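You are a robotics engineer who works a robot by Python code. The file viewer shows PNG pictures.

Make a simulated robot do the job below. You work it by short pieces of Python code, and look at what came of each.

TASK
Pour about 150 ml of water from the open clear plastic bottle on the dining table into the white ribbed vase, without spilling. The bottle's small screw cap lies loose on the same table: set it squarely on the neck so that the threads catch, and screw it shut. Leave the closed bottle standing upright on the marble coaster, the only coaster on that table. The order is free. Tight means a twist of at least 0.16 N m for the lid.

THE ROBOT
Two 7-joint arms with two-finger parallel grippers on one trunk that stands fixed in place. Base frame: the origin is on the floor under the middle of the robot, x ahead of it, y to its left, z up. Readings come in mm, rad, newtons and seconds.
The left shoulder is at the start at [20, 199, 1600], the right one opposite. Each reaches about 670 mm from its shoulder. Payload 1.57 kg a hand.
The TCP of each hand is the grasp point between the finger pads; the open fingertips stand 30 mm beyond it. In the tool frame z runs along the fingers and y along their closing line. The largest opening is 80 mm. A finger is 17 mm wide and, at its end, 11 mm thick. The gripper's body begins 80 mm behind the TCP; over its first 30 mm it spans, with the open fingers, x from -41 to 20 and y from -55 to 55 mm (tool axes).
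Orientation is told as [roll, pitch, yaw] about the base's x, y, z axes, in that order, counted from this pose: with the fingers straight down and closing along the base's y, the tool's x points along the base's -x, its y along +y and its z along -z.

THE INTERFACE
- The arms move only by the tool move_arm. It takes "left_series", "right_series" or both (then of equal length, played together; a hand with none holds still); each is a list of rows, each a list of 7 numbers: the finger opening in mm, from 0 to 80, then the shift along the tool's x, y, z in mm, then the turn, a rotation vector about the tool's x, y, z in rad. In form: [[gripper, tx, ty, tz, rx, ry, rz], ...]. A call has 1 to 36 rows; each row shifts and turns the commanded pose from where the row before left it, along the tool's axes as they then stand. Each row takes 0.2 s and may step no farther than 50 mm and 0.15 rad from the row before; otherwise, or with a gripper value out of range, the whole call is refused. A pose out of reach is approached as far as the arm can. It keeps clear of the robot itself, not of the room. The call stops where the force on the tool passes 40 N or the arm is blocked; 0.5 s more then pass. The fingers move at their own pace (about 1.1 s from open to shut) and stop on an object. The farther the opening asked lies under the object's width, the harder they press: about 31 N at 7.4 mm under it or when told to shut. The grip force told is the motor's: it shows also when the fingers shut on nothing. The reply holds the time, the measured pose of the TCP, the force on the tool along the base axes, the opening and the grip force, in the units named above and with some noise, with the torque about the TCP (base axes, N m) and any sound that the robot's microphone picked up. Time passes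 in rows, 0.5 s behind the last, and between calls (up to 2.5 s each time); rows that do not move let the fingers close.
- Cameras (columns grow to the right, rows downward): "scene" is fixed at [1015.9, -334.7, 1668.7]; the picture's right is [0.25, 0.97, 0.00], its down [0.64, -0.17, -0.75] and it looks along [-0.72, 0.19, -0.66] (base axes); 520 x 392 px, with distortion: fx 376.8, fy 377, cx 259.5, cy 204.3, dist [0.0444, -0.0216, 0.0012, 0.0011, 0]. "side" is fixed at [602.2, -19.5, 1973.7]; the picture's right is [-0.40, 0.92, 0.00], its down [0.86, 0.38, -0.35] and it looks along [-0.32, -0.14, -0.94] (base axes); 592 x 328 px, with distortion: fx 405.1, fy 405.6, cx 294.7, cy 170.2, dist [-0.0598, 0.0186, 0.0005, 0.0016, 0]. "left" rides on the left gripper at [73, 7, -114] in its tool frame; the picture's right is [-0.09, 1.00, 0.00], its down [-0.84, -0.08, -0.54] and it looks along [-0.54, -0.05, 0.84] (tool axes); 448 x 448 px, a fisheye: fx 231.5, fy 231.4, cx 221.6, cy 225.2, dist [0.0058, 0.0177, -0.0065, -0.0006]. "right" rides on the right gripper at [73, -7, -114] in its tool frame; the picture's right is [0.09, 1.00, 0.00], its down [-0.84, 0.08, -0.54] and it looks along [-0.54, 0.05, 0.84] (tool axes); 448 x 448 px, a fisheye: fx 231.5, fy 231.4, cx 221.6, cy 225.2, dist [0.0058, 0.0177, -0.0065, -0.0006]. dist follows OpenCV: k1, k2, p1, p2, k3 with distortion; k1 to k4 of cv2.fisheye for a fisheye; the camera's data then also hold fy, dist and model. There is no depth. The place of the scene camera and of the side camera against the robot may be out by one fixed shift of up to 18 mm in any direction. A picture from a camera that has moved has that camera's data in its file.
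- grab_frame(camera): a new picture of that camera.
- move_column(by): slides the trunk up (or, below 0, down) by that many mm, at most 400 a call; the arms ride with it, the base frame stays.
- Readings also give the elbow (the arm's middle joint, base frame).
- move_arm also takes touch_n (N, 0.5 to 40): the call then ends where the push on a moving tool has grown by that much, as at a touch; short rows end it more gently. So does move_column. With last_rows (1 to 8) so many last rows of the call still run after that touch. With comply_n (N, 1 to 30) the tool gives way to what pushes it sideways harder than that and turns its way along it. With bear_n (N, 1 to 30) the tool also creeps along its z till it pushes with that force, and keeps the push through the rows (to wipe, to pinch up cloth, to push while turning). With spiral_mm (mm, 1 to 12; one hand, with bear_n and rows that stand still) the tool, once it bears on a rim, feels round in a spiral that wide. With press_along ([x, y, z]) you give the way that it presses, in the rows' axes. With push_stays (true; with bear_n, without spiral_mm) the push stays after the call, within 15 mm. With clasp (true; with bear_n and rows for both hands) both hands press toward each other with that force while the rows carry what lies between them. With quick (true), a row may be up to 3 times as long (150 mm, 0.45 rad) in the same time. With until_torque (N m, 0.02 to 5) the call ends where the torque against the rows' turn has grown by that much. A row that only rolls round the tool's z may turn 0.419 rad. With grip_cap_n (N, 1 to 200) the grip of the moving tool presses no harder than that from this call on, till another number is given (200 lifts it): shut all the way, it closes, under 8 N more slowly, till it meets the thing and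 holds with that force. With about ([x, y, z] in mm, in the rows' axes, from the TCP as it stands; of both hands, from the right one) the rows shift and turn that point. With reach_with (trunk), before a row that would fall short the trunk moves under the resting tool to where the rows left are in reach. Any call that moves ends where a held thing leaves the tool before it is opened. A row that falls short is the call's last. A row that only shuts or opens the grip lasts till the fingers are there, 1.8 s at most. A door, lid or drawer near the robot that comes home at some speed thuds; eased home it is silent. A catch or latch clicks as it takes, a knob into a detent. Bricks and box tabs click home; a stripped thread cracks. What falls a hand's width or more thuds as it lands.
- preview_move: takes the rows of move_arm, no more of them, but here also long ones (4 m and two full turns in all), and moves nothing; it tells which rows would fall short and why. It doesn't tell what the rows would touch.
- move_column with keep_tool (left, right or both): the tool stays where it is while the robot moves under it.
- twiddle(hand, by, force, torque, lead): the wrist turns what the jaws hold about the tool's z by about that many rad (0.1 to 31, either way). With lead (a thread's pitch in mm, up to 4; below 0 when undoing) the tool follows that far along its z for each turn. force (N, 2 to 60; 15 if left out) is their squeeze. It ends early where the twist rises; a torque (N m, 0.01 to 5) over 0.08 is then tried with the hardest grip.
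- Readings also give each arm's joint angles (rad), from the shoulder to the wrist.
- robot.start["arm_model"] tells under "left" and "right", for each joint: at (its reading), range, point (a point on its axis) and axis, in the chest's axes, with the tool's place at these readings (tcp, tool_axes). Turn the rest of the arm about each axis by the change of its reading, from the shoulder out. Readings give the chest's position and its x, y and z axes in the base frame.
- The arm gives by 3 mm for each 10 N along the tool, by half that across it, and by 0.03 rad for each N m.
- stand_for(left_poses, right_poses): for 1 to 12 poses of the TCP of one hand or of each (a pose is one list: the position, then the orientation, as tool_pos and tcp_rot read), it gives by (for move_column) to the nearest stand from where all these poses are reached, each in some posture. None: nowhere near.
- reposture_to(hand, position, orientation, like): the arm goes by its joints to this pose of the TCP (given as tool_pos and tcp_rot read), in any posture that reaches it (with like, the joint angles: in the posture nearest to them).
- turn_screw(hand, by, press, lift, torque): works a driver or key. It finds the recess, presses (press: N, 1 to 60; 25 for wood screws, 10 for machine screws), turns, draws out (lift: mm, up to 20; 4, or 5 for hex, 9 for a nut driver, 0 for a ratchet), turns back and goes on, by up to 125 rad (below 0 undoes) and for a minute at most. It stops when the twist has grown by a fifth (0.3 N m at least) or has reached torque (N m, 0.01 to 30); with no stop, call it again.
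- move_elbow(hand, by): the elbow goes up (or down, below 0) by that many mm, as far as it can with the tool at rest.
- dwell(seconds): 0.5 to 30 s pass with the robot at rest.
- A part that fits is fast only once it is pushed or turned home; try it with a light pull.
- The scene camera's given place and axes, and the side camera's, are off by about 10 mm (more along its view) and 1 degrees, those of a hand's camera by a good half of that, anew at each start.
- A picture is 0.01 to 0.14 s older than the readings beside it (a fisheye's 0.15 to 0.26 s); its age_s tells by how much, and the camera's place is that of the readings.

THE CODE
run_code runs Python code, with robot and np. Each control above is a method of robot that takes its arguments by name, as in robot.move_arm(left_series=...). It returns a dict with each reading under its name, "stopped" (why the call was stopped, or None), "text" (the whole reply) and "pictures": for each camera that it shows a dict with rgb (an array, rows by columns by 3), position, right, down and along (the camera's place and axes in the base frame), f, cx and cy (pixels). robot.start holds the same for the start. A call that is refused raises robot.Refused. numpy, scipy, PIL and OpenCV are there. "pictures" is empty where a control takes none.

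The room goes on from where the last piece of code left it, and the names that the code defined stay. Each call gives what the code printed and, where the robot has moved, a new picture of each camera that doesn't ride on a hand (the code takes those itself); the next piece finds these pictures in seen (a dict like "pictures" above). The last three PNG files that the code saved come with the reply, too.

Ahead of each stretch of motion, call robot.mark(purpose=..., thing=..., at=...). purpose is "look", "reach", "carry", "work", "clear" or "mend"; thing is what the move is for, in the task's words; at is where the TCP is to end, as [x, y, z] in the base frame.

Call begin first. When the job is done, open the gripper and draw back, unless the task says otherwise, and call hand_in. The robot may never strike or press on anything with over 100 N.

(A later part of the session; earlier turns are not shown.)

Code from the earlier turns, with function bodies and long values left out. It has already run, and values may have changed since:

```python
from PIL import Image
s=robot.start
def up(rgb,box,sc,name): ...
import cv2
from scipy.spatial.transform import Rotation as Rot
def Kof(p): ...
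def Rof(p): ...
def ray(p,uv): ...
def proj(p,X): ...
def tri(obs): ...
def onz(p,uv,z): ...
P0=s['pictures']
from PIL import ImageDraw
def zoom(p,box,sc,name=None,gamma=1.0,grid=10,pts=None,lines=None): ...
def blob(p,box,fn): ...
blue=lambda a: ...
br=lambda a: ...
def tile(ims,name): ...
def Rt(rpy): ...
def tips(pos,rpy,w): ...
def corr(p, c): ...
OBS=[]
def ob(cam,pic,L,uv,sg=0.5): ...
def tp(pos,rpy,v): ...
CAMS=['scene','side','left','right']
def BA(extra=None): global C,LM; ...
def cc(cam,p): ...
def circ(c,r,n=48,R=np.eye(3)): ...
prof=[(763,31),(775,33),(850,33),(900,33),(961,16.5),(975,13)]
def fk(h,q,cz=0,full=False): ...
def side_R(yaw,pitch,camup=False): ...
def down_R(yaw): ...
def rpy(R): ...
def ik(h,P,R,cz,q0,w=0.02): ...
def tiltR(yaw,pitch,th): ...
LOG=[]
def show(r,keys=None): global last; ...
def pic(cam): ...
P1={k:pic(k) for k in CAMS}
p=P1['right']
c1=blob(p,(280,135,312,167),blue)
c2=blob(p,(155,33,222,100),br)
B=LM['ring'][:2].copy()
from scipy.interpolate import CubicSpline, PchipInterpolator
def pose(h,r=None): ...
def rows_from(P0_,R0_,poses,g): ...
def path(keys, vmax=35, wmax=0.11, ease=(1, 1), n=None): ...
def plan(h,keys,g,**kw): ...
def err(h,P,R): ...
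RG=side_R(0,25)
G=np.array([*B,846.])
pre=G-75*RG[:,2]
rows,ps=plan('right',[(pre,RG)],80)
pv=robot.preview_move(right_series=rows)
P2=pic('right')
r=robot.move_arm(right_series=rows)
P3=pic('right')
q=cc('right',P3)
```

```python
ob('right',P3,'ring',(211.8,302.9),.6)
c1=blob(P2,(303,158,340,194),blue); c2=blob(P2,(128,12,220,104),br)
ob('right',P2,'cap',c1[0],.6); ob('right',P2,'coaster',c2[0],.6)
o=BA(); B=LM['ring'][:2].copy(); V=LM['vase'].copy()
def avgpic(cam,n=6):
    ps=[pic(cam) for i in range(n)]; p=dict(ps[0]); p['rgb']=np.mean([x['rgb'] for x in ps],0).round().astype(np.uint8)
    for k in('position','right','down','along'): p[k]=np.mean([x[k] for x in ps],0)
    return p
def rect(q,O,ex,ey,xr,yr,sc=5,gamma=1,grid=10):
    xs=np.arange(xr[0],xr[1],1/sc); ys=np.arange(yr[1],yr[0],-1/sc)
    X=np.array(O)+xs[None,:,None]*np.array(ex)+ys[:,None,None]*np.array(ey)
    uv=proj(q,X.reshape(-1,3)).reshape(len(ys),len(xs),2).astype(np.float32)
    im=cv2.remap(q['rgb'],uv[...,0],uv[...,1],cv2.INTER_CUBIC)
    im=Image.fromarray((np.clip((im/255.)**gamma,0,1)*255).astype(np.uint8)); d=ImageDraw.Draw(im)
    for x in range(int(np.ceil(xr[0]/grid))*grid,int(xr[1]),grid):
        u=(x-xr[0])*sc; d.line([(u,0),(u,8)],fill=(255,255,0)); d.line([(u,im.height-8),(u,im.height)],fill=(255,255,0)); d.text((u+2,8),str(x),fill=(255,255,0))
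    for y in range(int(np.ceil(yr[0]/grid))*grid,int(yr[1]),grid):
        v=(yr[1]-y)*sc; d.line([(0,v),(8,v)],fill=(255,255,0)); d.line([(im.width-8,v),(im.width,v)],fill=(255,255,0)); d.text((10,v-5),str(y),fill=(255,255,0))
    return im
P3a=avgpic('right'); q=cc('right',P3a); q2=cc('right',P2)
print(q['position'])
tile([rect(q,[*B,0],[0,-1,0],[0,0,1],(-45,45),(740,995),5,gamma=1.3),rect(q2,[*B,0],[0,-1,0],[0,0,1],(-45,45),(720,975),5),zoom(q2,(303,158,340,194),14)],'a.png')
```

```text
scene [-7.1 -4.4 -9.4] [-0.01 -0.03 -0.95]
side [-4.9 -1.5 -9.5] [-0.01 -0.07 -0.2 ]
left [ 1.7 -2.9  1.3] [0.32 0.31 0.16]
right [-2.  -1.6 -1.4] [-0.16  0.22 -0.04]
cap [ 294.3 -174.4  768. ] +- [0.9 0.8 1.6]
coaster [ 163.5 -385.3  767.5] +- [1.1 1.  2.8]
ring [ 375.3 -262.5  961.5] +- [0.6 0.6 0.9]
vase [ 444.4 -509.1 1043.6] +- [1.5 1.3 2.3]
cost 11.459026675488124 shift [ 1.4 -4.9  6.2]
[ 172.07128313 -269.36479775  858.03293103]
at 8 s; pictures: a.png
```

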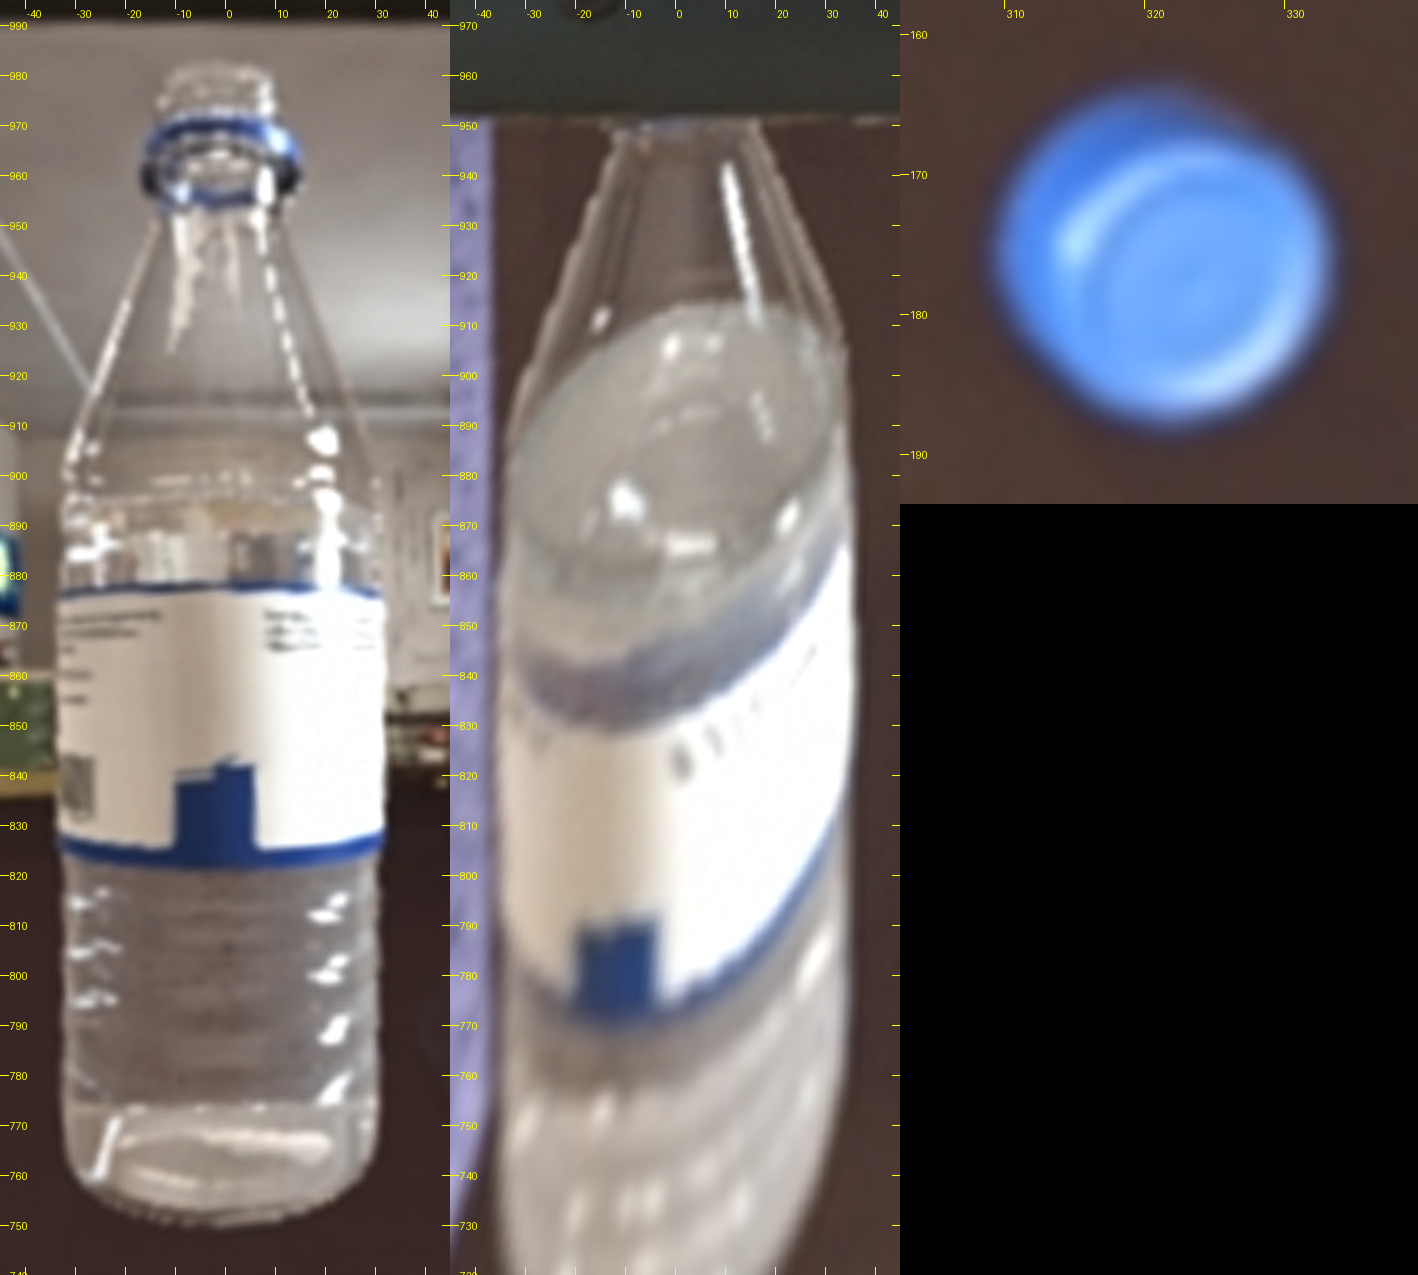

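```python
def brief(r,h='right',extra=True):
    LOG.append(r); global last
    if h+'_tool_pos' in r: last=r
    lines=r['text'].split('\n')
    skip=('left_' if h=='right' else 'right_','chest axes','trunk travel')
    print(' | '.join(l for l in lines if not l.startswith(skip)))
r=robot.dwell(seconds=3); print(r['text']); brief(r); W0=r
G=np.array([375.3,-261.8,846.])
rows,ps=plan('right',[(G,RG)],80,vmax=25)
r=robot.move_arm(right_series=rows); brief(r); err('right',G,RG)
P4=pic('right'); q=cc('right',P4)
tile([zoom(q,(100,0,360,340),3,grid=20,gamma=.8,lines=[proj(q,circ([*G[:2],z],r_)) for z,r_ in [(763,28),(828,32.2),(875,32.2),(900,31.3)]])],'a.png')
```

```text
t: 11.4
left_tool_pos: [396.8, 295.6, 969.7]
left_tcp_rot: [-0.001, -0.002, 0.001]
left_wrist_force: [-0.3, -0.3, 0.6]
left_mean force: [-0.06, -0.07, 0.01]
left_wrist_torque: [0.02, -0.02, 0.01]
left_width: 79.9
left_grip_force: 0.0
left_joint angles: [1.094, 0.829, -1.082, 1.319, 1.234, -1.607, 0.407]
left_elbow: [184.1, 360.7, 1179.3]
right_tool_pos: [307.5, -262.5, 877.1]
right_tcp_rot: [0.001, -1.129, -0.002]
right_wrist_force: [0.2, 0.1, 0.3]
right_mean force: [-0.08, -0.08, -0.01]
right_wrist_torque: [-0.01, 0.01, -0.01]
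right_width: 80.2
right_grip_force: 0.1
right_joint angles: [-0.56, 0.672, -0.283, 1.923, -0.977, -0.433, 1.573]
right_elbow: [-59.9, -340.9, 1074.9]
trunk travel left (down, up): [-625.0, 615.0]
chest position: [0.1, 0.1, 1250.5]
chest axes: [[1.0, 0.0, 0.0], [0.0, 1.0, 0.0], [0.0, 0.0, 1.0]]
t: 11.4 | right_tool_pos: [307.5, -262.5, 877.1] | right_tcp_rot: [0.001, -1.129, -0.002] | right_wrist_force: [0.2, 0.1, 0.3] | right_mean force: [-0.08, -0.08, -0.01] | right_wrist_torque: [-0.01, 0.01, -0.01] | right_width: 80.2 | right_grip_force: 0.1 | right_joint angles: [-0.56, 0.672, -0.283, 1.923, -0.977, -0.433, 1.573] | right_elbow: [-59.9, -340.9, 1074.9] | chest position: [0.1, 0.1, 1250.5]
t: 12.8 | right_tool_pos: [376.6, -261.2, 847.8] | right_tcp_rot: [-0.003, -1.139, 0.004] | right_wrist_force: [-0.4, 0.1, -0.2] | right_wrist_torque: [-0.03, 0.01, 0.01] | right_width: 80.2 | right_grip_force: 0.1 | right_joint angles: [-0.211, 0.574, -0.401, 1.581, -0.953, -0.34, 1.564] | right_elbow: [2.7, -321.7, 1041.8] | right joints allow a turn about the tool's z of: [4.189, -5.411] | chest position: [0.2, 0.1, 1250.5]
right pos err [1.3 0.6 1.8] rot err [-0.0013 -0.0045  0.0013]
at 13 s; pictures: scene, side, a.png
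```

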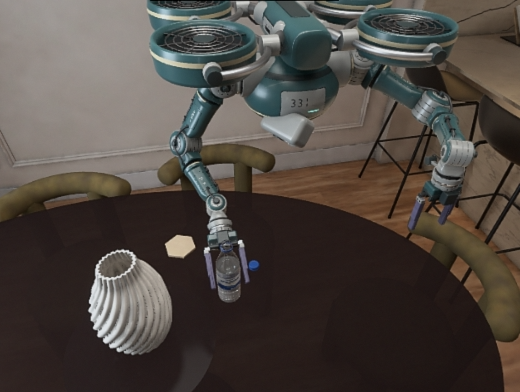

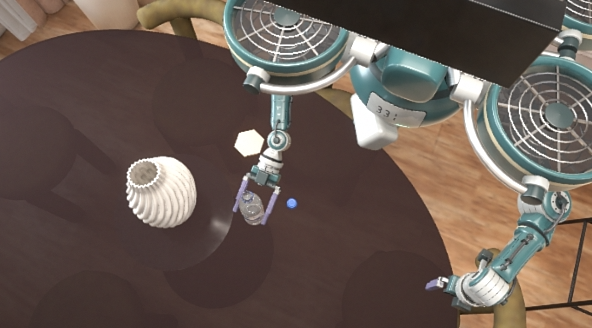

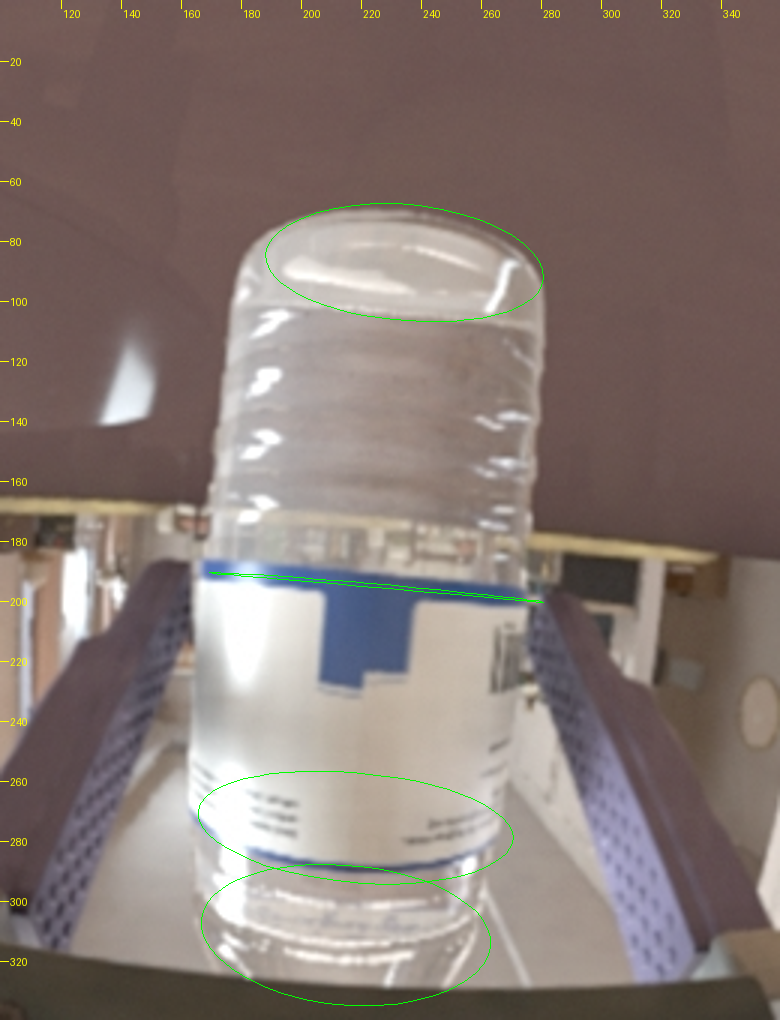

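```python
r=robot.move_arm(right_series=[[70,0,-1.8,0,0,0,0],[0,0,0,0,0,0,0]],grip_cap_n=16); brief(r)
P5=avgpic('right'); q=cc('right',P5)
Pg,Rg=pose('right')
tile([rect(q,[375.3,Pg[1],0],[0,-1,0],[0,0,1],(-50,50),(740,940),5,gamma=1.2)],'a.png')
```

```text
t: 14.3 | right_tool_pos: [376.8, -262.7, 846.0] | right_tcp_rot: [-0.005, -1.139, 0.005] | right_wrist_force: [0.3, 0.3, 0.1] | right_wrist_torque: [0.02, -0.03, 0.01] | right_width: 63.5 | right_grip_force: 15.8 | right_joint angles: [-0.215, 0.572, -0.393, 1.574, -0.965, -0.33, 1.571] | right_elbow: [2.7, -321.7, 1041.8] | right joints allow a turn about the tool's z of: [4.189, -5.411] | chest position: [0.1, 0.2, 1250.5]
at 14 s; pictures: scene, side, a.png
```

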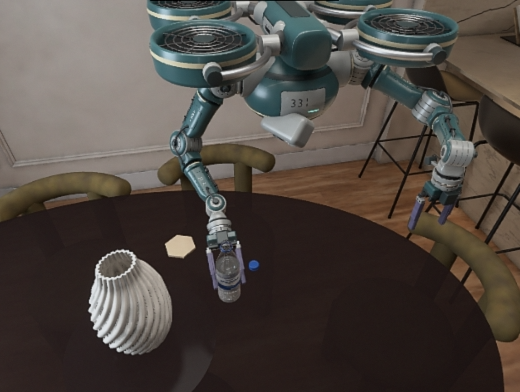

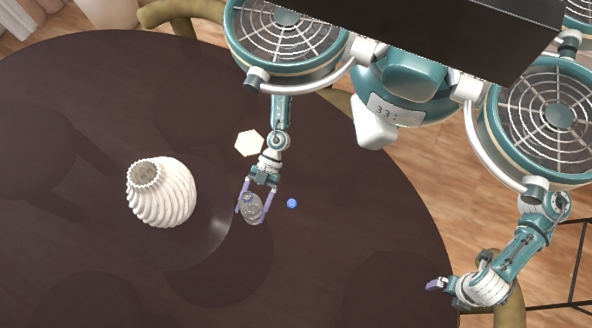

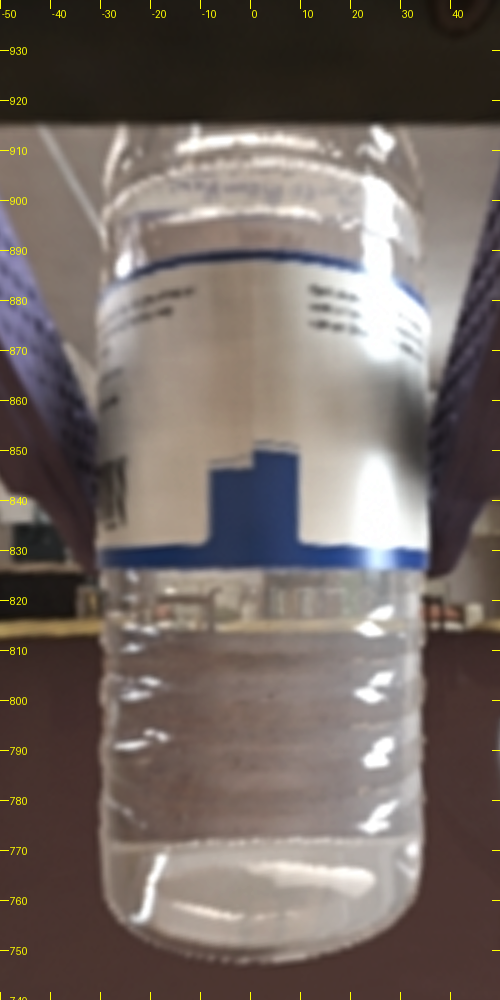

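```python
def rel(p,r,h='right'):
    P,R=pose(h,r); return (R.T@(p['position']-P)).round(1),(Rof(p)@R).round(3).tolist()
for n,p,r_ in[('P0',P0['right'],s),('P1',P1['right'],LOG[0]),('P2',P2,LOG[1]),('P3',P3,LOG[2]),('P3a',P3a,LOG[2]),('P4',P4,LOG[4]),('P5',P5,LOG[5])]: print(n,*rel(p,r_))
print([pic('right')['position'].tolist() for i in range(4)])
print('L',*rel(P0['left'],s,'left'),*rel(P1['left'],LOG[0],'left'))
# bottle model: h above table
ZT=762.5
hs=np.arange(2.25,212.5,.5); rin=np.interp(hs,[2,5,12,137,192,212.5],[24,28,30.7,30.7,10.5,10.5])
def vol(th,over=0):
    t=np.radians(th); lip=212.5*np.cos(t)-10.5*np.sin(t)+over
    d=np.clip((lip-hs*np.cos(t))/np.sin(t)/rin,-1,1)
    return (rin**2*(np.pi-np.arccos(d)+d*np.sqrt(1-d*d))).sum()*.5/1000
print('full',(np.pi*rin**2).sum()*.5/1000,'now',(np.pi*rin[hs<127]**2).sum()*.5/1000)
for th in(60,65,68,70,72,74,76,78,80,81,82,83,84,85,86,88): print(th,round(vol(th)),round(vol(th,3)),round(vol(th,6)))
```

```text
P0 [  70.9   -4.7 -112.9] [[0.091, 0.996, -0.002], [-0.837, 0.076, -0.542], [-0.54, 0.051, 0.84]]
P1 [  72.8   -4.7 -114. ] [[0.093, 0.996, -0.002], [-0.837, 0.077, -0.542], [-0.54, 0.052, 0.84]]
P2 [  74.1   -6.2 -112.8] [[0.092, 0.996, -0.001], [-0.837, 0.077, -0.543], [-0.54, 0.05, 0.84]]
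P3 [  72.9   -5.1 -114. ] [[0.092, 0.996, 0.001], [-0.835, 0.077, -0.544], [-0.542, 0.05, 0.839]]
P3a [  72.9   -5.1 -114. ] [[0.092, 0.996, 0.001], [-0.835, 0.077, -0.544], [-0.542, 0.05, 0.839]]
P4 [  74.2   -6.2 -114.5] [[0.092, 0.996, 0.001], [-0.837, 0.078, -0.542], [-0.54, 0.049, 0.84]]
P5 [  74.2   -7.8 -115.2] [[0.093, 0.996, -0.001], [-0.836, 0.078, -0.543], [-0.54, 0.051, 0.84]]
[[241.1, -270.6, 826.8], [241.1, -270.6, 826.8], [241.1, -270.6, 826.8], [241.1, -270.6, 826.8]]
L [  74.4    5.1 -114.7] [[-0.093, 0.996, -0.001], [-0.838, -0.079, -0.541], [-0.538, -0.049, 0.841]] [  73.5    6.3 -114. ] [[-0.095, 0.996, -0.001], [-0.838, -0.08, -0.54], [-0.538, -0.05, 0.842]]
full 481.7546913282032 now 365.8460897605335
60 473 477 479
65 465 472 477
68 455 465 473
70 447 458 468
72 437 450 461
74 423 439 452
76 405 424 441
78 380 403 424
80 347 374 400
81 327 356 384
82 307 337 366
83 285 316 347
84 263 295 326
85 241 272 304
86 218 250 282
88 173 205 237
at 14 s; pictures: none, as the robot has not moved
```

```python
# refit with the fingertips in the nominal tool frame
NOM={'right':(np.array([73.2,-6.5,-114.]),np.array([[0.0922,0.9957,0],[-0.8366,0.0775,-0.5423],[-0.540,0.050,0.8402]])),
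     'left':(np.array([73.2,6.5,-114.]),np.array([[-0.0922,0.9957,0],[-0.8366,-0.0775,-0.5423],[-0.540,-0.050,0.8402]]))}
def toolcam(h,p,P=np.zeros(3),R=np.eye(3)):
    q=dict(p); q['position']=P+R@NOM[h][0]; q['right'],q['down'],q['along']=NOM[h][1]@R.T; return q
def blend(h,p,r):
    a=toolcam(h,p,*pose(h,r)); q=dict(p)
    for k in('position','right','down','along'): q[k]=(a[k]+p[k])/2
    return q
new=[]
src={tuple(P0['right']['position']):s,tuple(P0['left']['position']):s,tuple(P1['right']['position']):LOG[0],tuple(P1['left']['position']):LOG[0],tuple(P2['position']):LOG[1],tuple(P3['position']):LOG[2]}
for cam,p,L,uv,sg in OBS:
    if cam in('left','right'):
        if isinstance(L,str): 
            d=np.linalg.norm(LM[L]-p['position']); new.append((cam,blend(cam,p,src[tuple(p['position'])]),L,uv,np.hypot(sg,231*0.7/d)))
        else:
            P,R=pose(cam,s); new.append((cam,toolcam(cam,p),R.T@(L-P),uv,sg))
    else: new.append((cam,p,L,uv,sg))
OBS=new; o=BA(); V=LM['vase'].copy()
Pg=np.array([376.6,-262.6,846.3]); Rg=RG.copy()
Bg=np.array([LM['ring'][0],Pg[1],ZT])      # bottle foot at the grasp
footT=Rg.T@(Bg-Pg); uT=Rg.T@np.array([0,0,1.]); lipT=Rg.T@(Bg+[0,-11.5,212.5]-Pg)
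print(footT,uT,lipT)
LIP=V+[0,6,0]
def Hl(th): return np.interp(th,[60,70,78,86],[46,33,26,23])
def pourpose(th):
    R=tiltR(0,25,th); return LIP+[0,0,Hl(th)]-R@lipT,R
def clear(P,R):
    hh=np.array([0,10,40,80,110,137,150,165,180,192,197,201,202,212.5]); ro=np.interp(hh,[0,10,137,192,196.9,197,201,202,212.5],[28,32,32,12,12,16.5,16.5,12,12])
    e1=np.cross(uT,[0,1,0]);a=np.linspace(0,2*np.pi,24)
    pts=[footT+h_*uT+r_*(np.cos(a)[:,None]*e1+np.sin(a)[:,None]*np.array([0,1,0])) for h_,r_ in zip(hh,ro)]
    pts.append(np.array([[x,y,z] for x in(-10,10) for y in(-50,50) for z in(30,0,-40,-80)]+[[x,y,z] for x in(-45,25,95) for y in(-55,55) for z in(-80,-130,-210)]))
    X=np.vstack(pts)@R.T+P
    dz=np.linspace(0,-270,136); rv=np.interp(-dz,[0,20,40,60,110,160,210,270],[42,44,51,61,90,99,90,55])
    rho=np.hypot(*(X[:,:2]-V[:2]).T)
    return np.hypot(rho[:,None]-rv,X[:,2][:,None]-V[2]-dz).min().round(1)
keys=[([380,-268,900],tiltR(0,25,0)),([410,-315,985],tiltR(0,25,25)),([436,-362,1034],tiltR(0,25,55)),pourpose(72)]
rows,ps=plan('right',keys,0,vmax=28,wmax=0.085,ease=(1,2))
print(len(rows),[clear(*x) for x in ps],[clear(*pourpose(t)) for t in(72,76,80,84,88)])
print(robot.preview_move(right_series=rows)['text'])
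```

```text
scene [-8.9 -5.1 -8.3] [-0.06  0.11 -0.97]
side [-5.4 -3.7 -9.3] [-0.18 -0.05 -0.2 ]
left [ 0.1 -4.   0.5] [0.22 0.39 0.12]
right [-0.5 -0.5  0.3] [-0.29  0.3  -0.  ]
cap [ 296.1 -173.6  769.9] +- [1.  0.9 1.8]
coaster [ 166.1 -383.6  769.5] +- [1.2 1.1 3. ]
ring [ 376.4 -261.8  962.5] +- [0.8 0.7 1.1]
vase [ 445.3 -507.9 1044.8] +- [1.5 1.4 2.4]
cost 11.16673340737229 shift [ 0.1 -6.   6.4]
[76.02459148  0.         35.25243011] [-0.90630779  0.         -0.42261826] [-116.56581327  -11.5         -54.55395051]
21 [np.float64(103.6), np.float64(99.1), np.float64(94.7), np.float64(89.8), np.float64(84.2), np.float64(78.1), np.float64(72.4), np.float64(67.6), np.float64(64.2), np.float64(61.9), np.float64(60.0), np.float64(56.8), np.float64(51.1), np.float64(41.7), np.float64(33.6), np.float64(26.6), np.float64(20.3), np.float64(15.7), np.float64(12.3), np.float64(10.2), np.float64(9.1)] [np.float64(9.1), np.float64(9.9), np.float64(11.3), np.float64(13.3), np.float64(15.7)]
every row is in reach
at 14 s; pictures: scene, side
```

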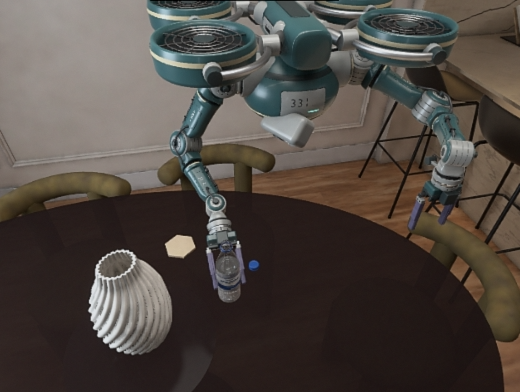

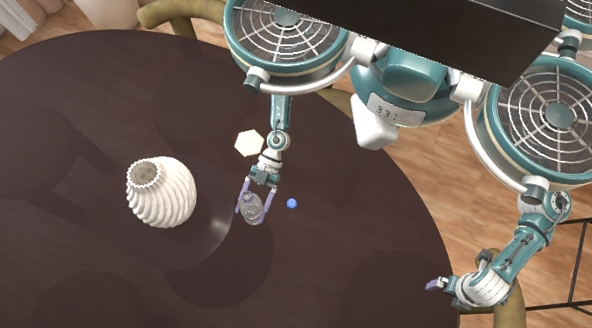

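```python
ZT=763.3; Bg[2]=ZT; footT=Rg.T@(Bg-Pg); lipT=Rg.T@(Bg+[0,-11.5,212.5]-Pg)
def Hl(th): return np.interp(th,[60,70,78,86],[48,36,27,23])
keys=[([380,-268,900],tiltR(0,25,0)),([410,-315,985],tiltR(0,25,25)),([436,-362,1034],tiltR(0,25,53)),pourpose(70)]
rows,ps=plan('right',keys,0,vmax=28,wmax=0.085,ease=(1,2))
robot.mark(purpose='carry',thing='plastic bottle',at=pourpose(70)[0].round().tolist())
r=robot.move_arm(right_series=rows); brief(r); err('right',*pourpose(70))
r=robot.dwell(seconds=4); brief(r); W1=r
def views(name='a.png'):
    P,R=pose('right'); global PV
    PV={k:cc(k,pic(k)) for k in('scene','side','right')}
    mouth=P+R@(footT+212.5*uT); ring=P+R@(footT+199*uT); Rb=np.c_[np.cross([0,1,0],uT),[0,1,0],uT]; Rb=R@Rb
    def L(q): return [proj(q,circ(mouth,11.5,R=Rb)),proj(q,circ(ring,16.5,R=Rb)),proj(q,circ(V,36))]
    a=[zoom(PV['scene'],(85,205,225,295),6,gamma=.75,lines=None),zoom(PV['side'],(110,125,250,215),6,gamma=1,lines=None)]
    b=[zoom(PV['scene'],(85,205,225,295),6,gamma=.75,lines=L(PV['scene'])),zoom(PV['side'],(110,125,250,215),6,gamma=1,lines=L(PV['side']))]
    W=Image.new('RGB',(1680,1080))
    for i in(0,1): W.paste(a[i],(840*i,0)); W.paste(b[i],(840*i,540))
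    W.save(name); zoom(PV['right'],(0,0,448,448),2,'b.png',grid=50)
views()
```

```text
t: 16.7 | right_tool_pos: [406.5, -313.7, 979.4] | right_tcp_rot: [0.795, -0.984, -0.708] | right_wrist_force: [-0.5, 0.0, 0.0] | right_wrist_torque: [-0.01, 0.03, 0.02] | right_width: 40.7 | right_grip_force: 0.1 | right_joint angles: [-0.243, 1.143, -0.251, 1.908, -0.14, -0.257, 1.655] | right_elbow: [18.7, -413.5, 1140.3] | right joints allow a turn about the tool's z of: [3.665, -5.585] | chest position: [0.1, -0.0, 1250.5] | stopped in row 10 (right hand): the held thing left the tool; the commanded pose is now the measured one
right pos err [-39.   62.6 -67.9] rot err [-0.8154  0.0013 -0.0043]
t: 20.9 | right_tool_pos: [406.4, -313.5, 979.5] | right_tcp_rot: [0.788, -0.983, -0.702] | right_wrist_force: [-0.5, 0.3, -0.3] | right_mean force: [-0.02, -0.01, 0.16] | right_wrist_torque: [0.0, 0.01, 0.02] | right_width: 0.0 | right_grip_force: 9.7 | right_joint angles: [-0.243, 1.145, -0.253, 1.911, -0.138, -0.26, 1.653] | right_elbow: [20.2, -415.4, 1144.9] | chest position: [0.1, 0.1, 1250.5]
at 21 s; pictures: scene, side, a.png, b.png
```

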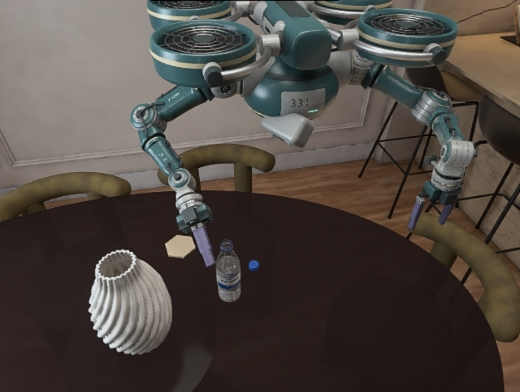

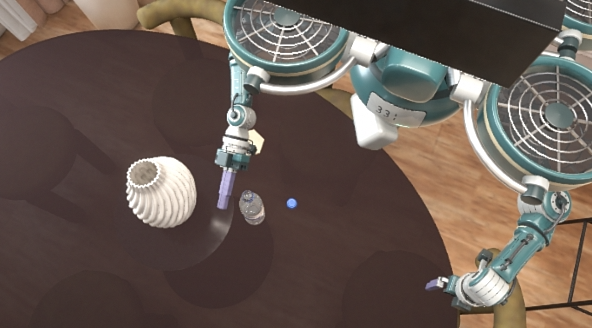

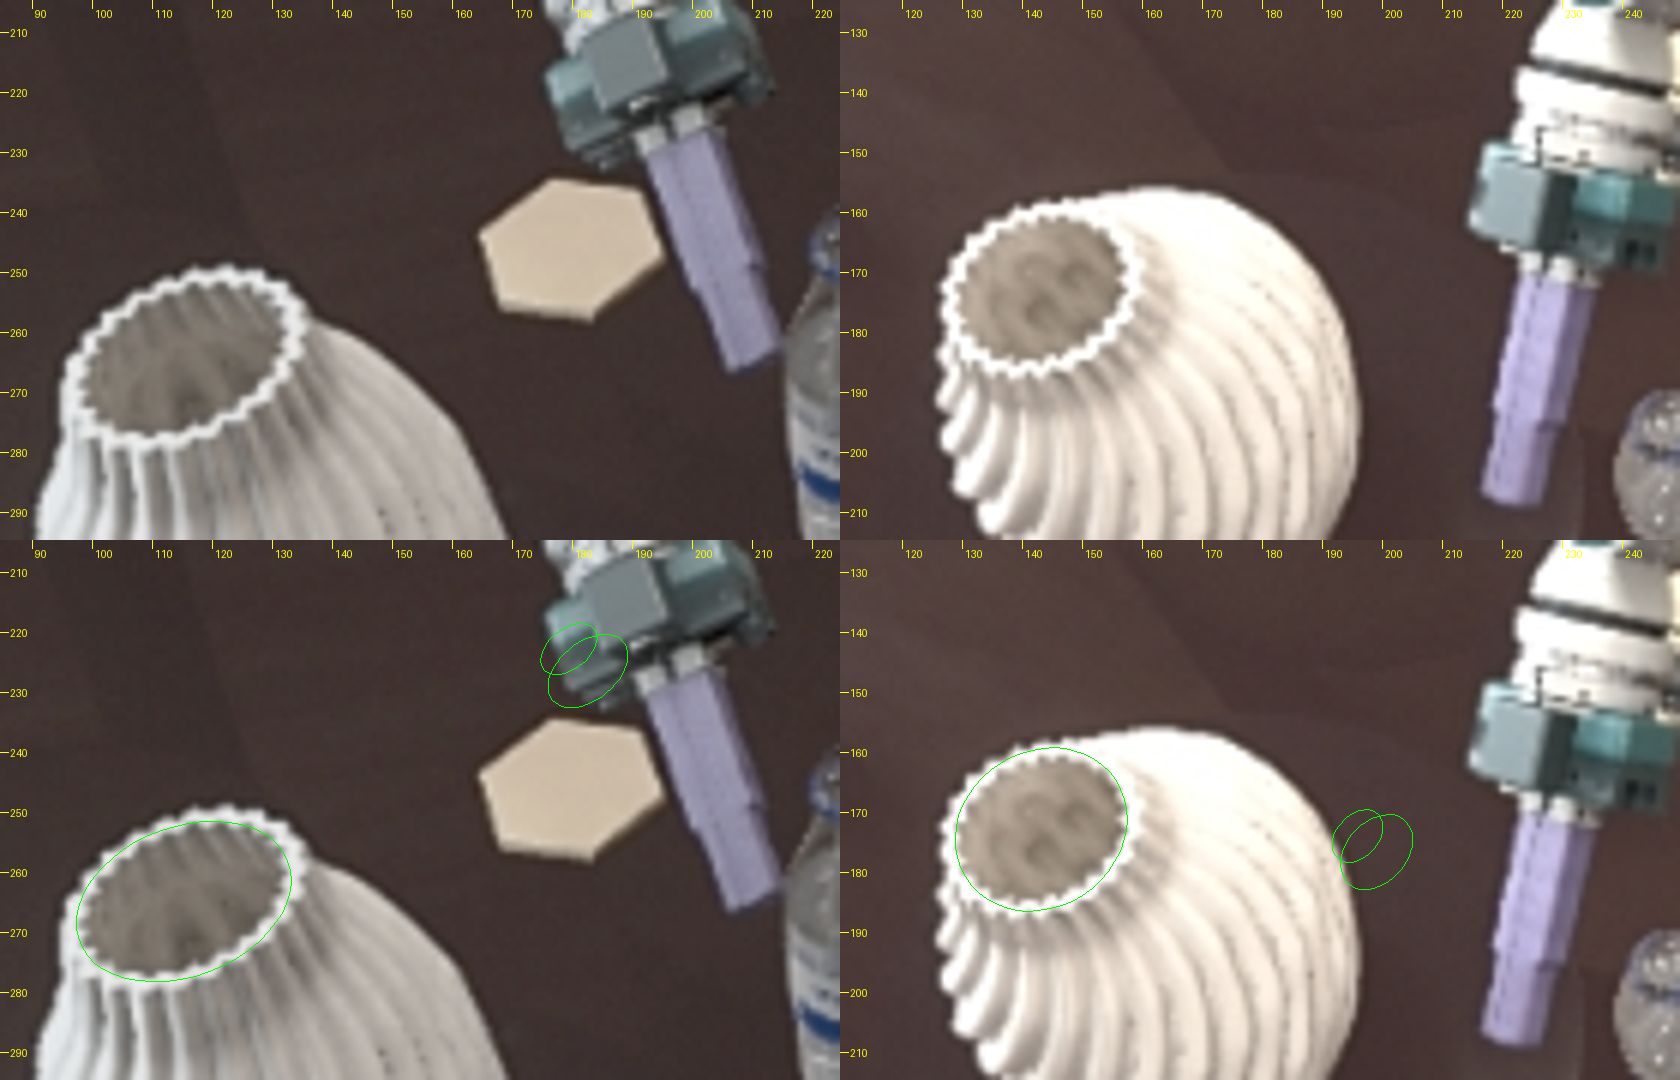

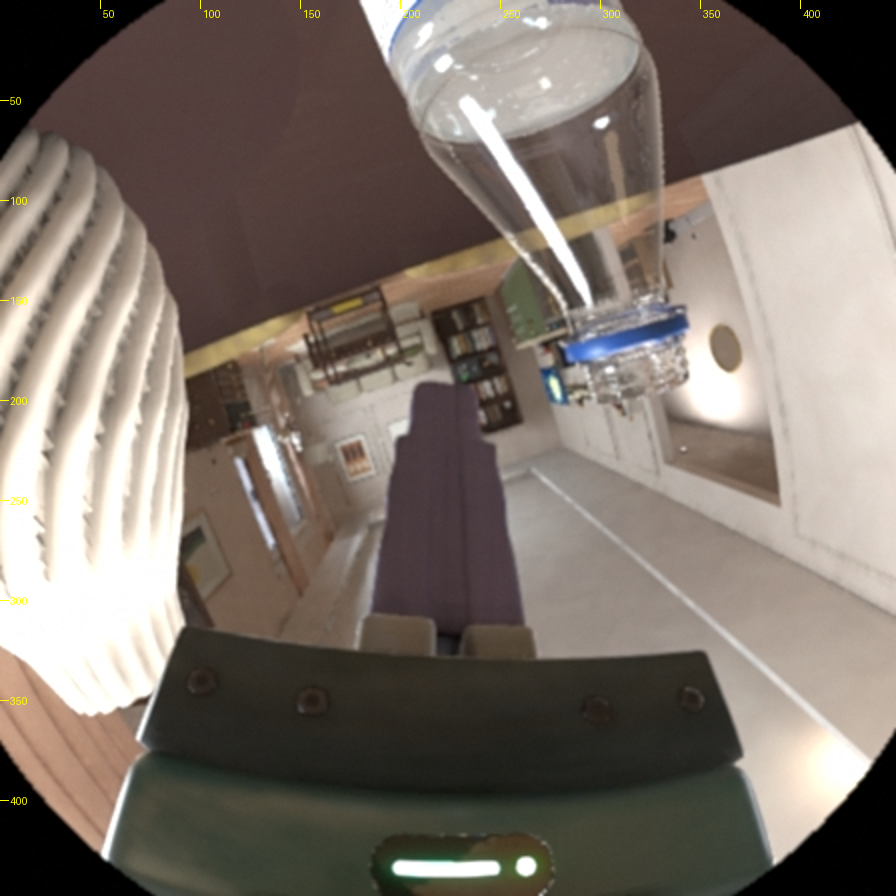

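```python
PA={k:pic(k) for k in CAMS}
print(LOG[-2]['text'])
tile([zoom(P0['scene'],(195,230,265,315),7,gamma=.7),zoom(PA['scene'],(195,230,265,315),7,gamma=.7),zoom(P0['side'],(220,165,280,250),7,gamma=.8),zoom(PA['side'],(220,165,280,250),7,gamma=.8)],'a.png')
q=cc('right',blend('right',PA['right'],last)); print(q['position'],proj(q,LM['ring']))
d=LM['ring']-q['position']; d[2]=0; d/=np.linalg.norm(d)
tile([rect(q,[*LM['ring'][:2],0],[d[1],-d[0],0],[0,0,1],(-50,50),(840,995),7),zoom(q,(260,130,360,220),9)],'b.png')
print([np.round(p[0]).tolist() for p in ps[:11]])
```

```text
t: 16.7
left_tool_pos: [396.7, 295.5, 969.7]
left_tcp_rot: [-0.001, -0.002, 0.001]
left_wrist_force: [-0.4, 0.8, -0.6]
left_wrist_torque: [-0.01, -0.01, 0.04]
left_width: 79.9
left_grip_force: 0.1
left_joint angles: [1.094, 0.829, -1.082, 1.319, 1.234, -1.607, 0.407]
left_elbow: [184.1, 360.7, 1179.3]
right_tool_pos: [406.5, -313.7, 979.4]
right_tcp_rot: [0.795, -0.984, -0.708]
right_wrist_force: [-0.5, 0.0, 0.0]
right_wrist_torque: [-0.01, 0.03, 0.02]
right_width: 40.7
right_grip_force: 0.1
right_joint angles: [-0.243, 1.143, -0.251, 1.908, -0.14, -0.257, 1.655]
right_elbow: [18.7, -413.5, 1140.3]
right joints allow a turn about the tool's z of: [3.665, -5.585]
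trunk travel left (down, up): [-625.0, 615.0]
chest position: [0.1, -0.0, 1250.5]
chest axes: [[1.0, 0.0, 0.0], [0.0, 1.0, -0.0001], [0.0, 0.0001, 1.0]]
stopped in row 10 (right hand): the held thing left the tool; the commanded pose is now the measured one
[ 272.2484615  -311.60979545  961.10996761] [312.16492175 164.36059186]
[[377.0, -263.0, 855.0], [378.0, -264.0, 873.0], [380.0, -268.0, 901.0], [385.0, -276.0, 926.0], [391.0, -285.0, 944.0], [397.0, -294.0, 957.0], [402.0, -302.0, 968.0], [407.0, -310.0, 978.0], [412.0, -318.0, 989.0], [417.0, -327.0, 1000.0], [422.0, -336.0, 1009.0]]
at 21 s; pictures: a.png, b.png
```

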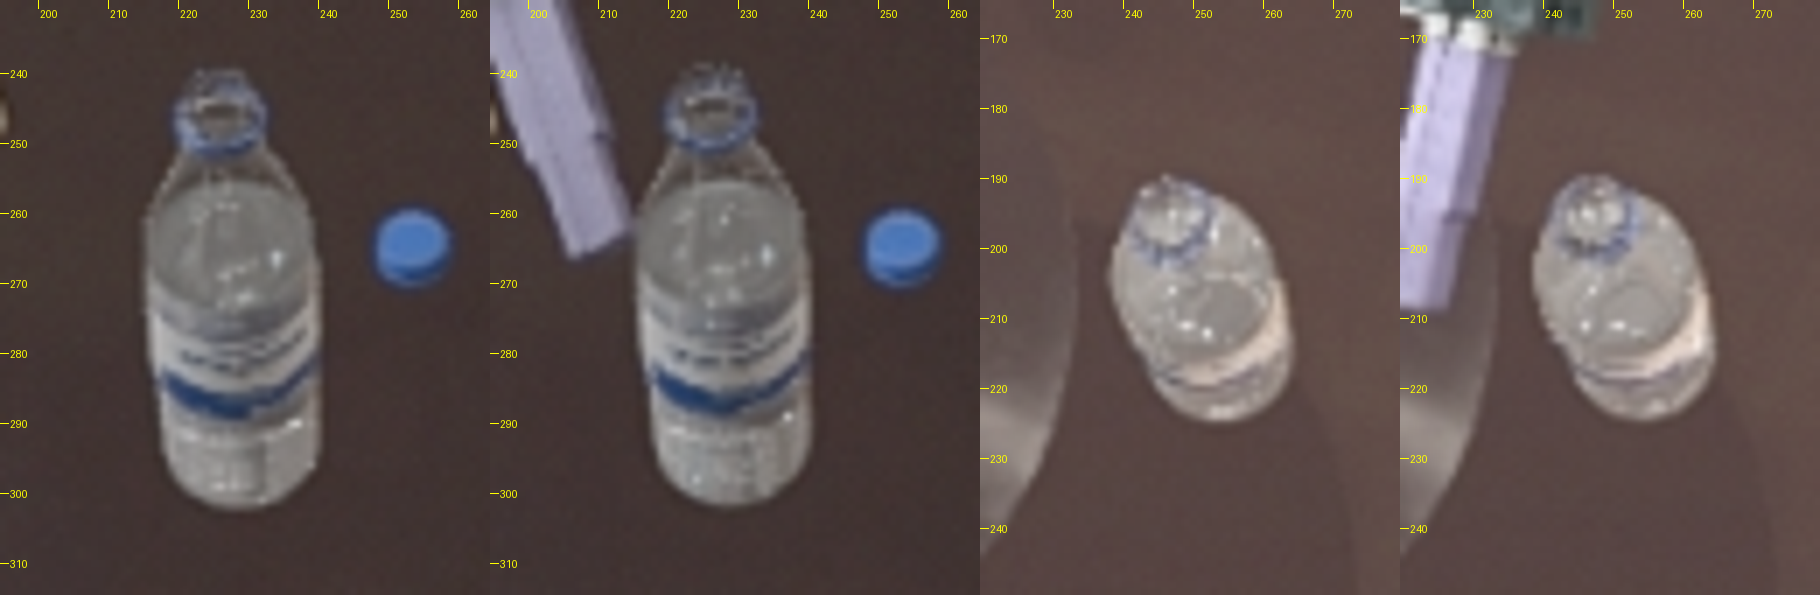

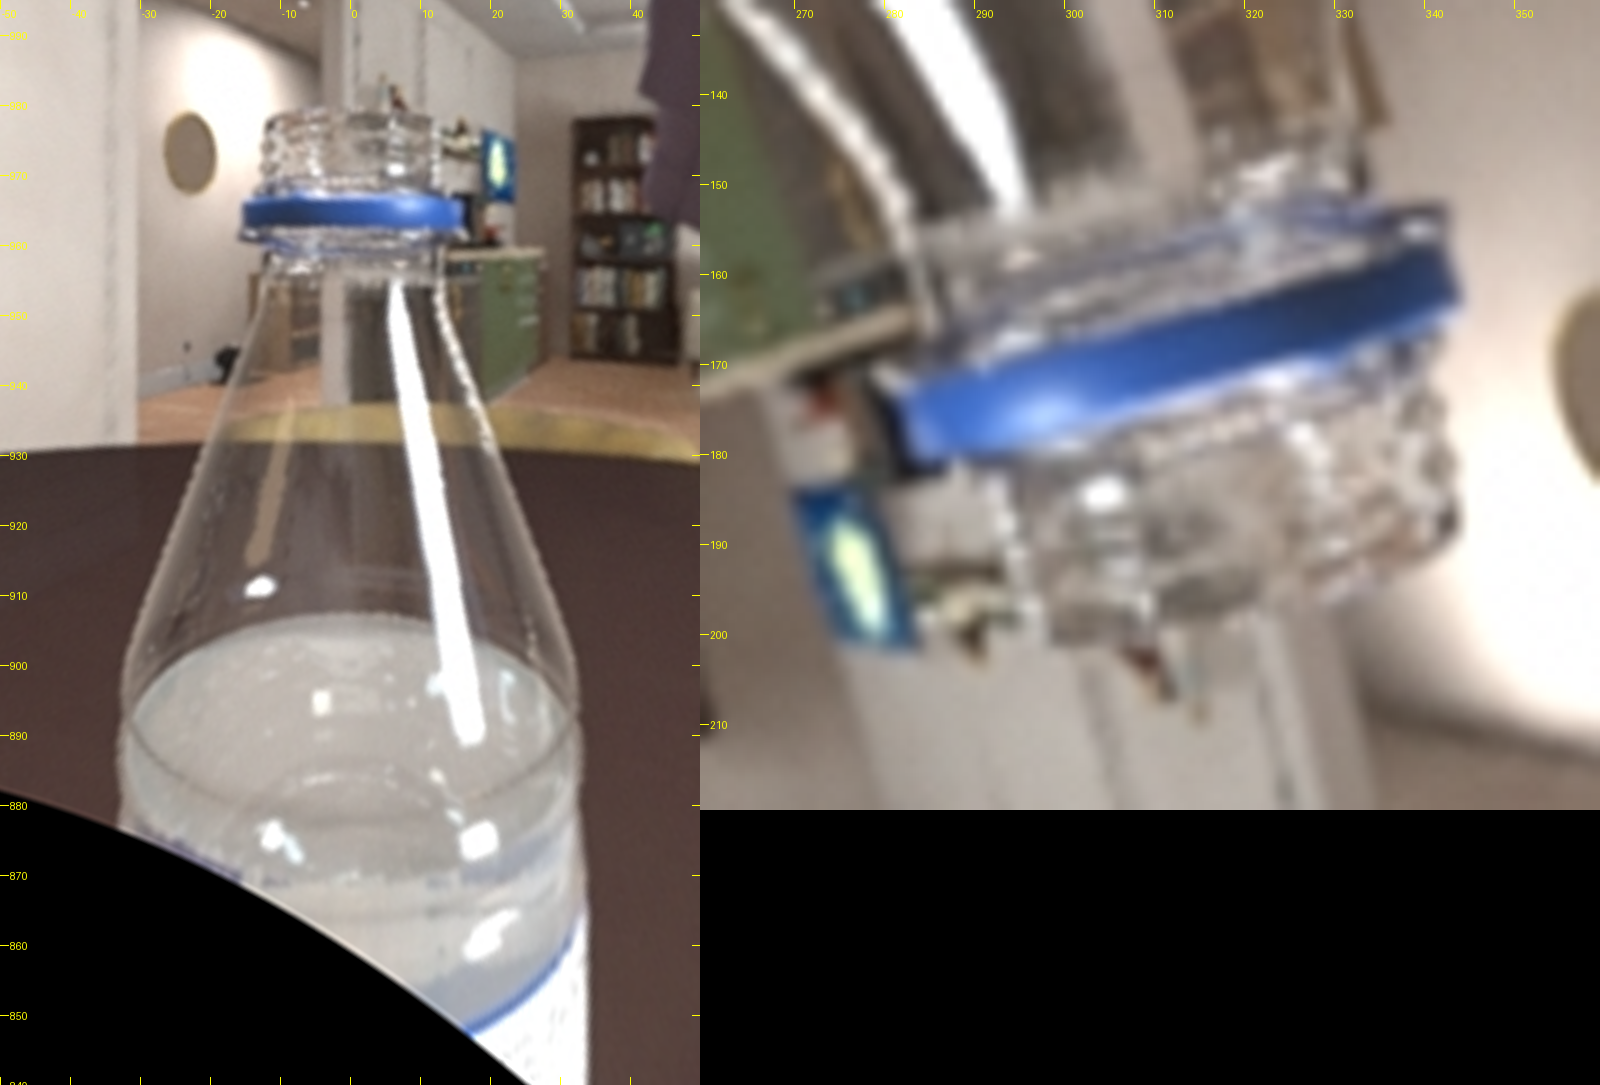

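```python
def handpts(w):
    return np.array([[x,sg*(w/2+y),z] for x in(-8.5,0,8.5) for sg in(-1,1) for y in(0,12) for z in(30,20,10,0,-10,-20,-40,-60,-80)]+[[x,y,z] for x in(-41,-20,0,20) for y in(-55,-25,0,25,55) for z in(-80,-110)]+[[95,y,z] for y in(-25,0,25) for z in(-100,-135)])
def clearB(P,R,w,Bxy):
    X=handpts(w)@R.T+P; hh=np.linspace(0,214,108); ro=np.interp(hh,[0,137,192,196.9,197,203,204,214],[32.3,32.3,12,12,16.5,16.5,13,13])
    rho=np.hypot(*(X[:,:2]-Bxy).T); return float(np.hypot(np.maximum(rho[:,None]-ro,0),X[:,2][:,None]-ZT-hh).min().round(1))
B=np.array([375.0,-261.5]); G=np.array([*B,846.])
keys=[([335,-300,985],tiltR(0,25,13)),([300,-272,925],tiltR(0,25,2)),([312,-261.5,876],RG),(G,RG)]
rows,ps=plan('right',keys,80,vmax=32,wmax=0.1,ease=(1,1))
print(len(rows),[clearB(*x,80,B) for x in ps])
robot.mark(purpose='mend',thing='plastic bottle',at=G.round().tolist())
r=robot.move_arm(right_series=rows,grip_cap_n=200); brief(r); err('right',G,RG)
P6=pic('right'); q=cc('right',blend('right',P6,last)); Pg,Rg=pose('right')
rect(q,[B[0],Pg[1],0],[0,-1,0],[0,0,1],(-60,60),(740,930),5,gamma=1.2).save('a.png')
```

```text
11 [14.2, 5.7, 0.4, 11.4, 27.4, 26.9, 22.1, 15.3, 7.7, 7.7, 7.7]
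t: 23.4 | right_tool_pos: [376.8, -261.8, 848.9] | right_tcp_rot: [0.008, -1.137, -0.008] | right_wrist_force: [-0.3, -0.3, -1.0] | right_wrist_torque: [-0.03, -0.04, 0.01] | right_width: 80.3 | right_grip_force: 0.1 | right_joint angles: [-0.239, 0.517, -0.316, 1.588, -0.866, -0.288, 1.41] | right_elbow: [-3.5, -312.7, 1038.9] | right joints allow a turn about the tool's z of: [4.189, -5.411] | chest position: [0.2, 0.1, 1250.7]
right pos err [ 1.8 -0.3  2.9] rot err [ 0.0034 -0.0025 -0.0007]
at 23 s; pictures: scene, side, a.png
```

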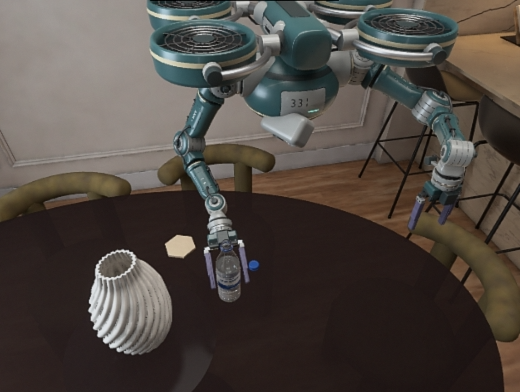

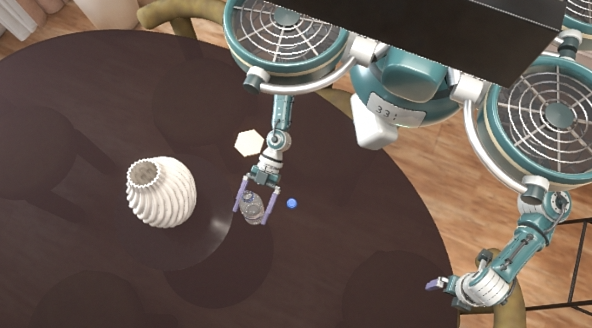

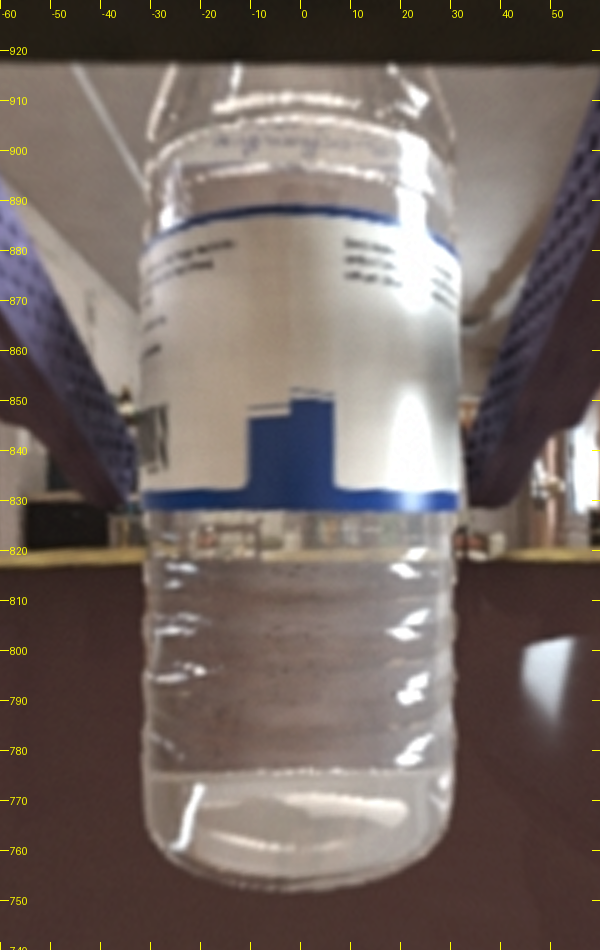

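```python
r=robot.move_arm(right_series=[[0,0,0,0,0,0,0]],grip_cap_n=200); brief(r)
P7=pic('right'); q=cc('right',blend('right',P7,last)); Pg,Rg=pose('right'); print(q['position'])
PB={k:pic(k) for k in('scene','side')}
tile([rect(q,[B[0],Pg[1],0],[0,-1,0],[0,0,1],(-60,60),(740,930),4,gamma=1.2),zoom(PB['scene'],(195,225,265,315),7,gamma=.7),zoom(PB['side'],(220,165,280,250),7,gamma=.8)],'a.png')
```

```text
t: 24.8 | right_tool_pos: [375.3, -263.0, 848.7] | right_tcp_rot: [-0.001, -1.138, 0.0] | right_wrist_force: [-1.0, 0.1, 0.5] | right_mean force: [0.0, -0.32, -0.26] | right_wrist_torque: [0.03, 0.01, 0.01] | right_width: 63.3 | right_grip_force: 30.8 | right_joint angles: [-0.239, 0.522, -0.321, 1.59, -0.86, -0.293, 1.407] | right_elbow: [-4.4, -310.7, 1036.6] | right joints allow a turn about the tool's z of: [4.189, -5.411] | chest position: [0.1, 0.1, 1250.7]
[ 241.75414644 -268.75594332  829.15853515]
at 25 s; pictures: scene, side, a.png
```

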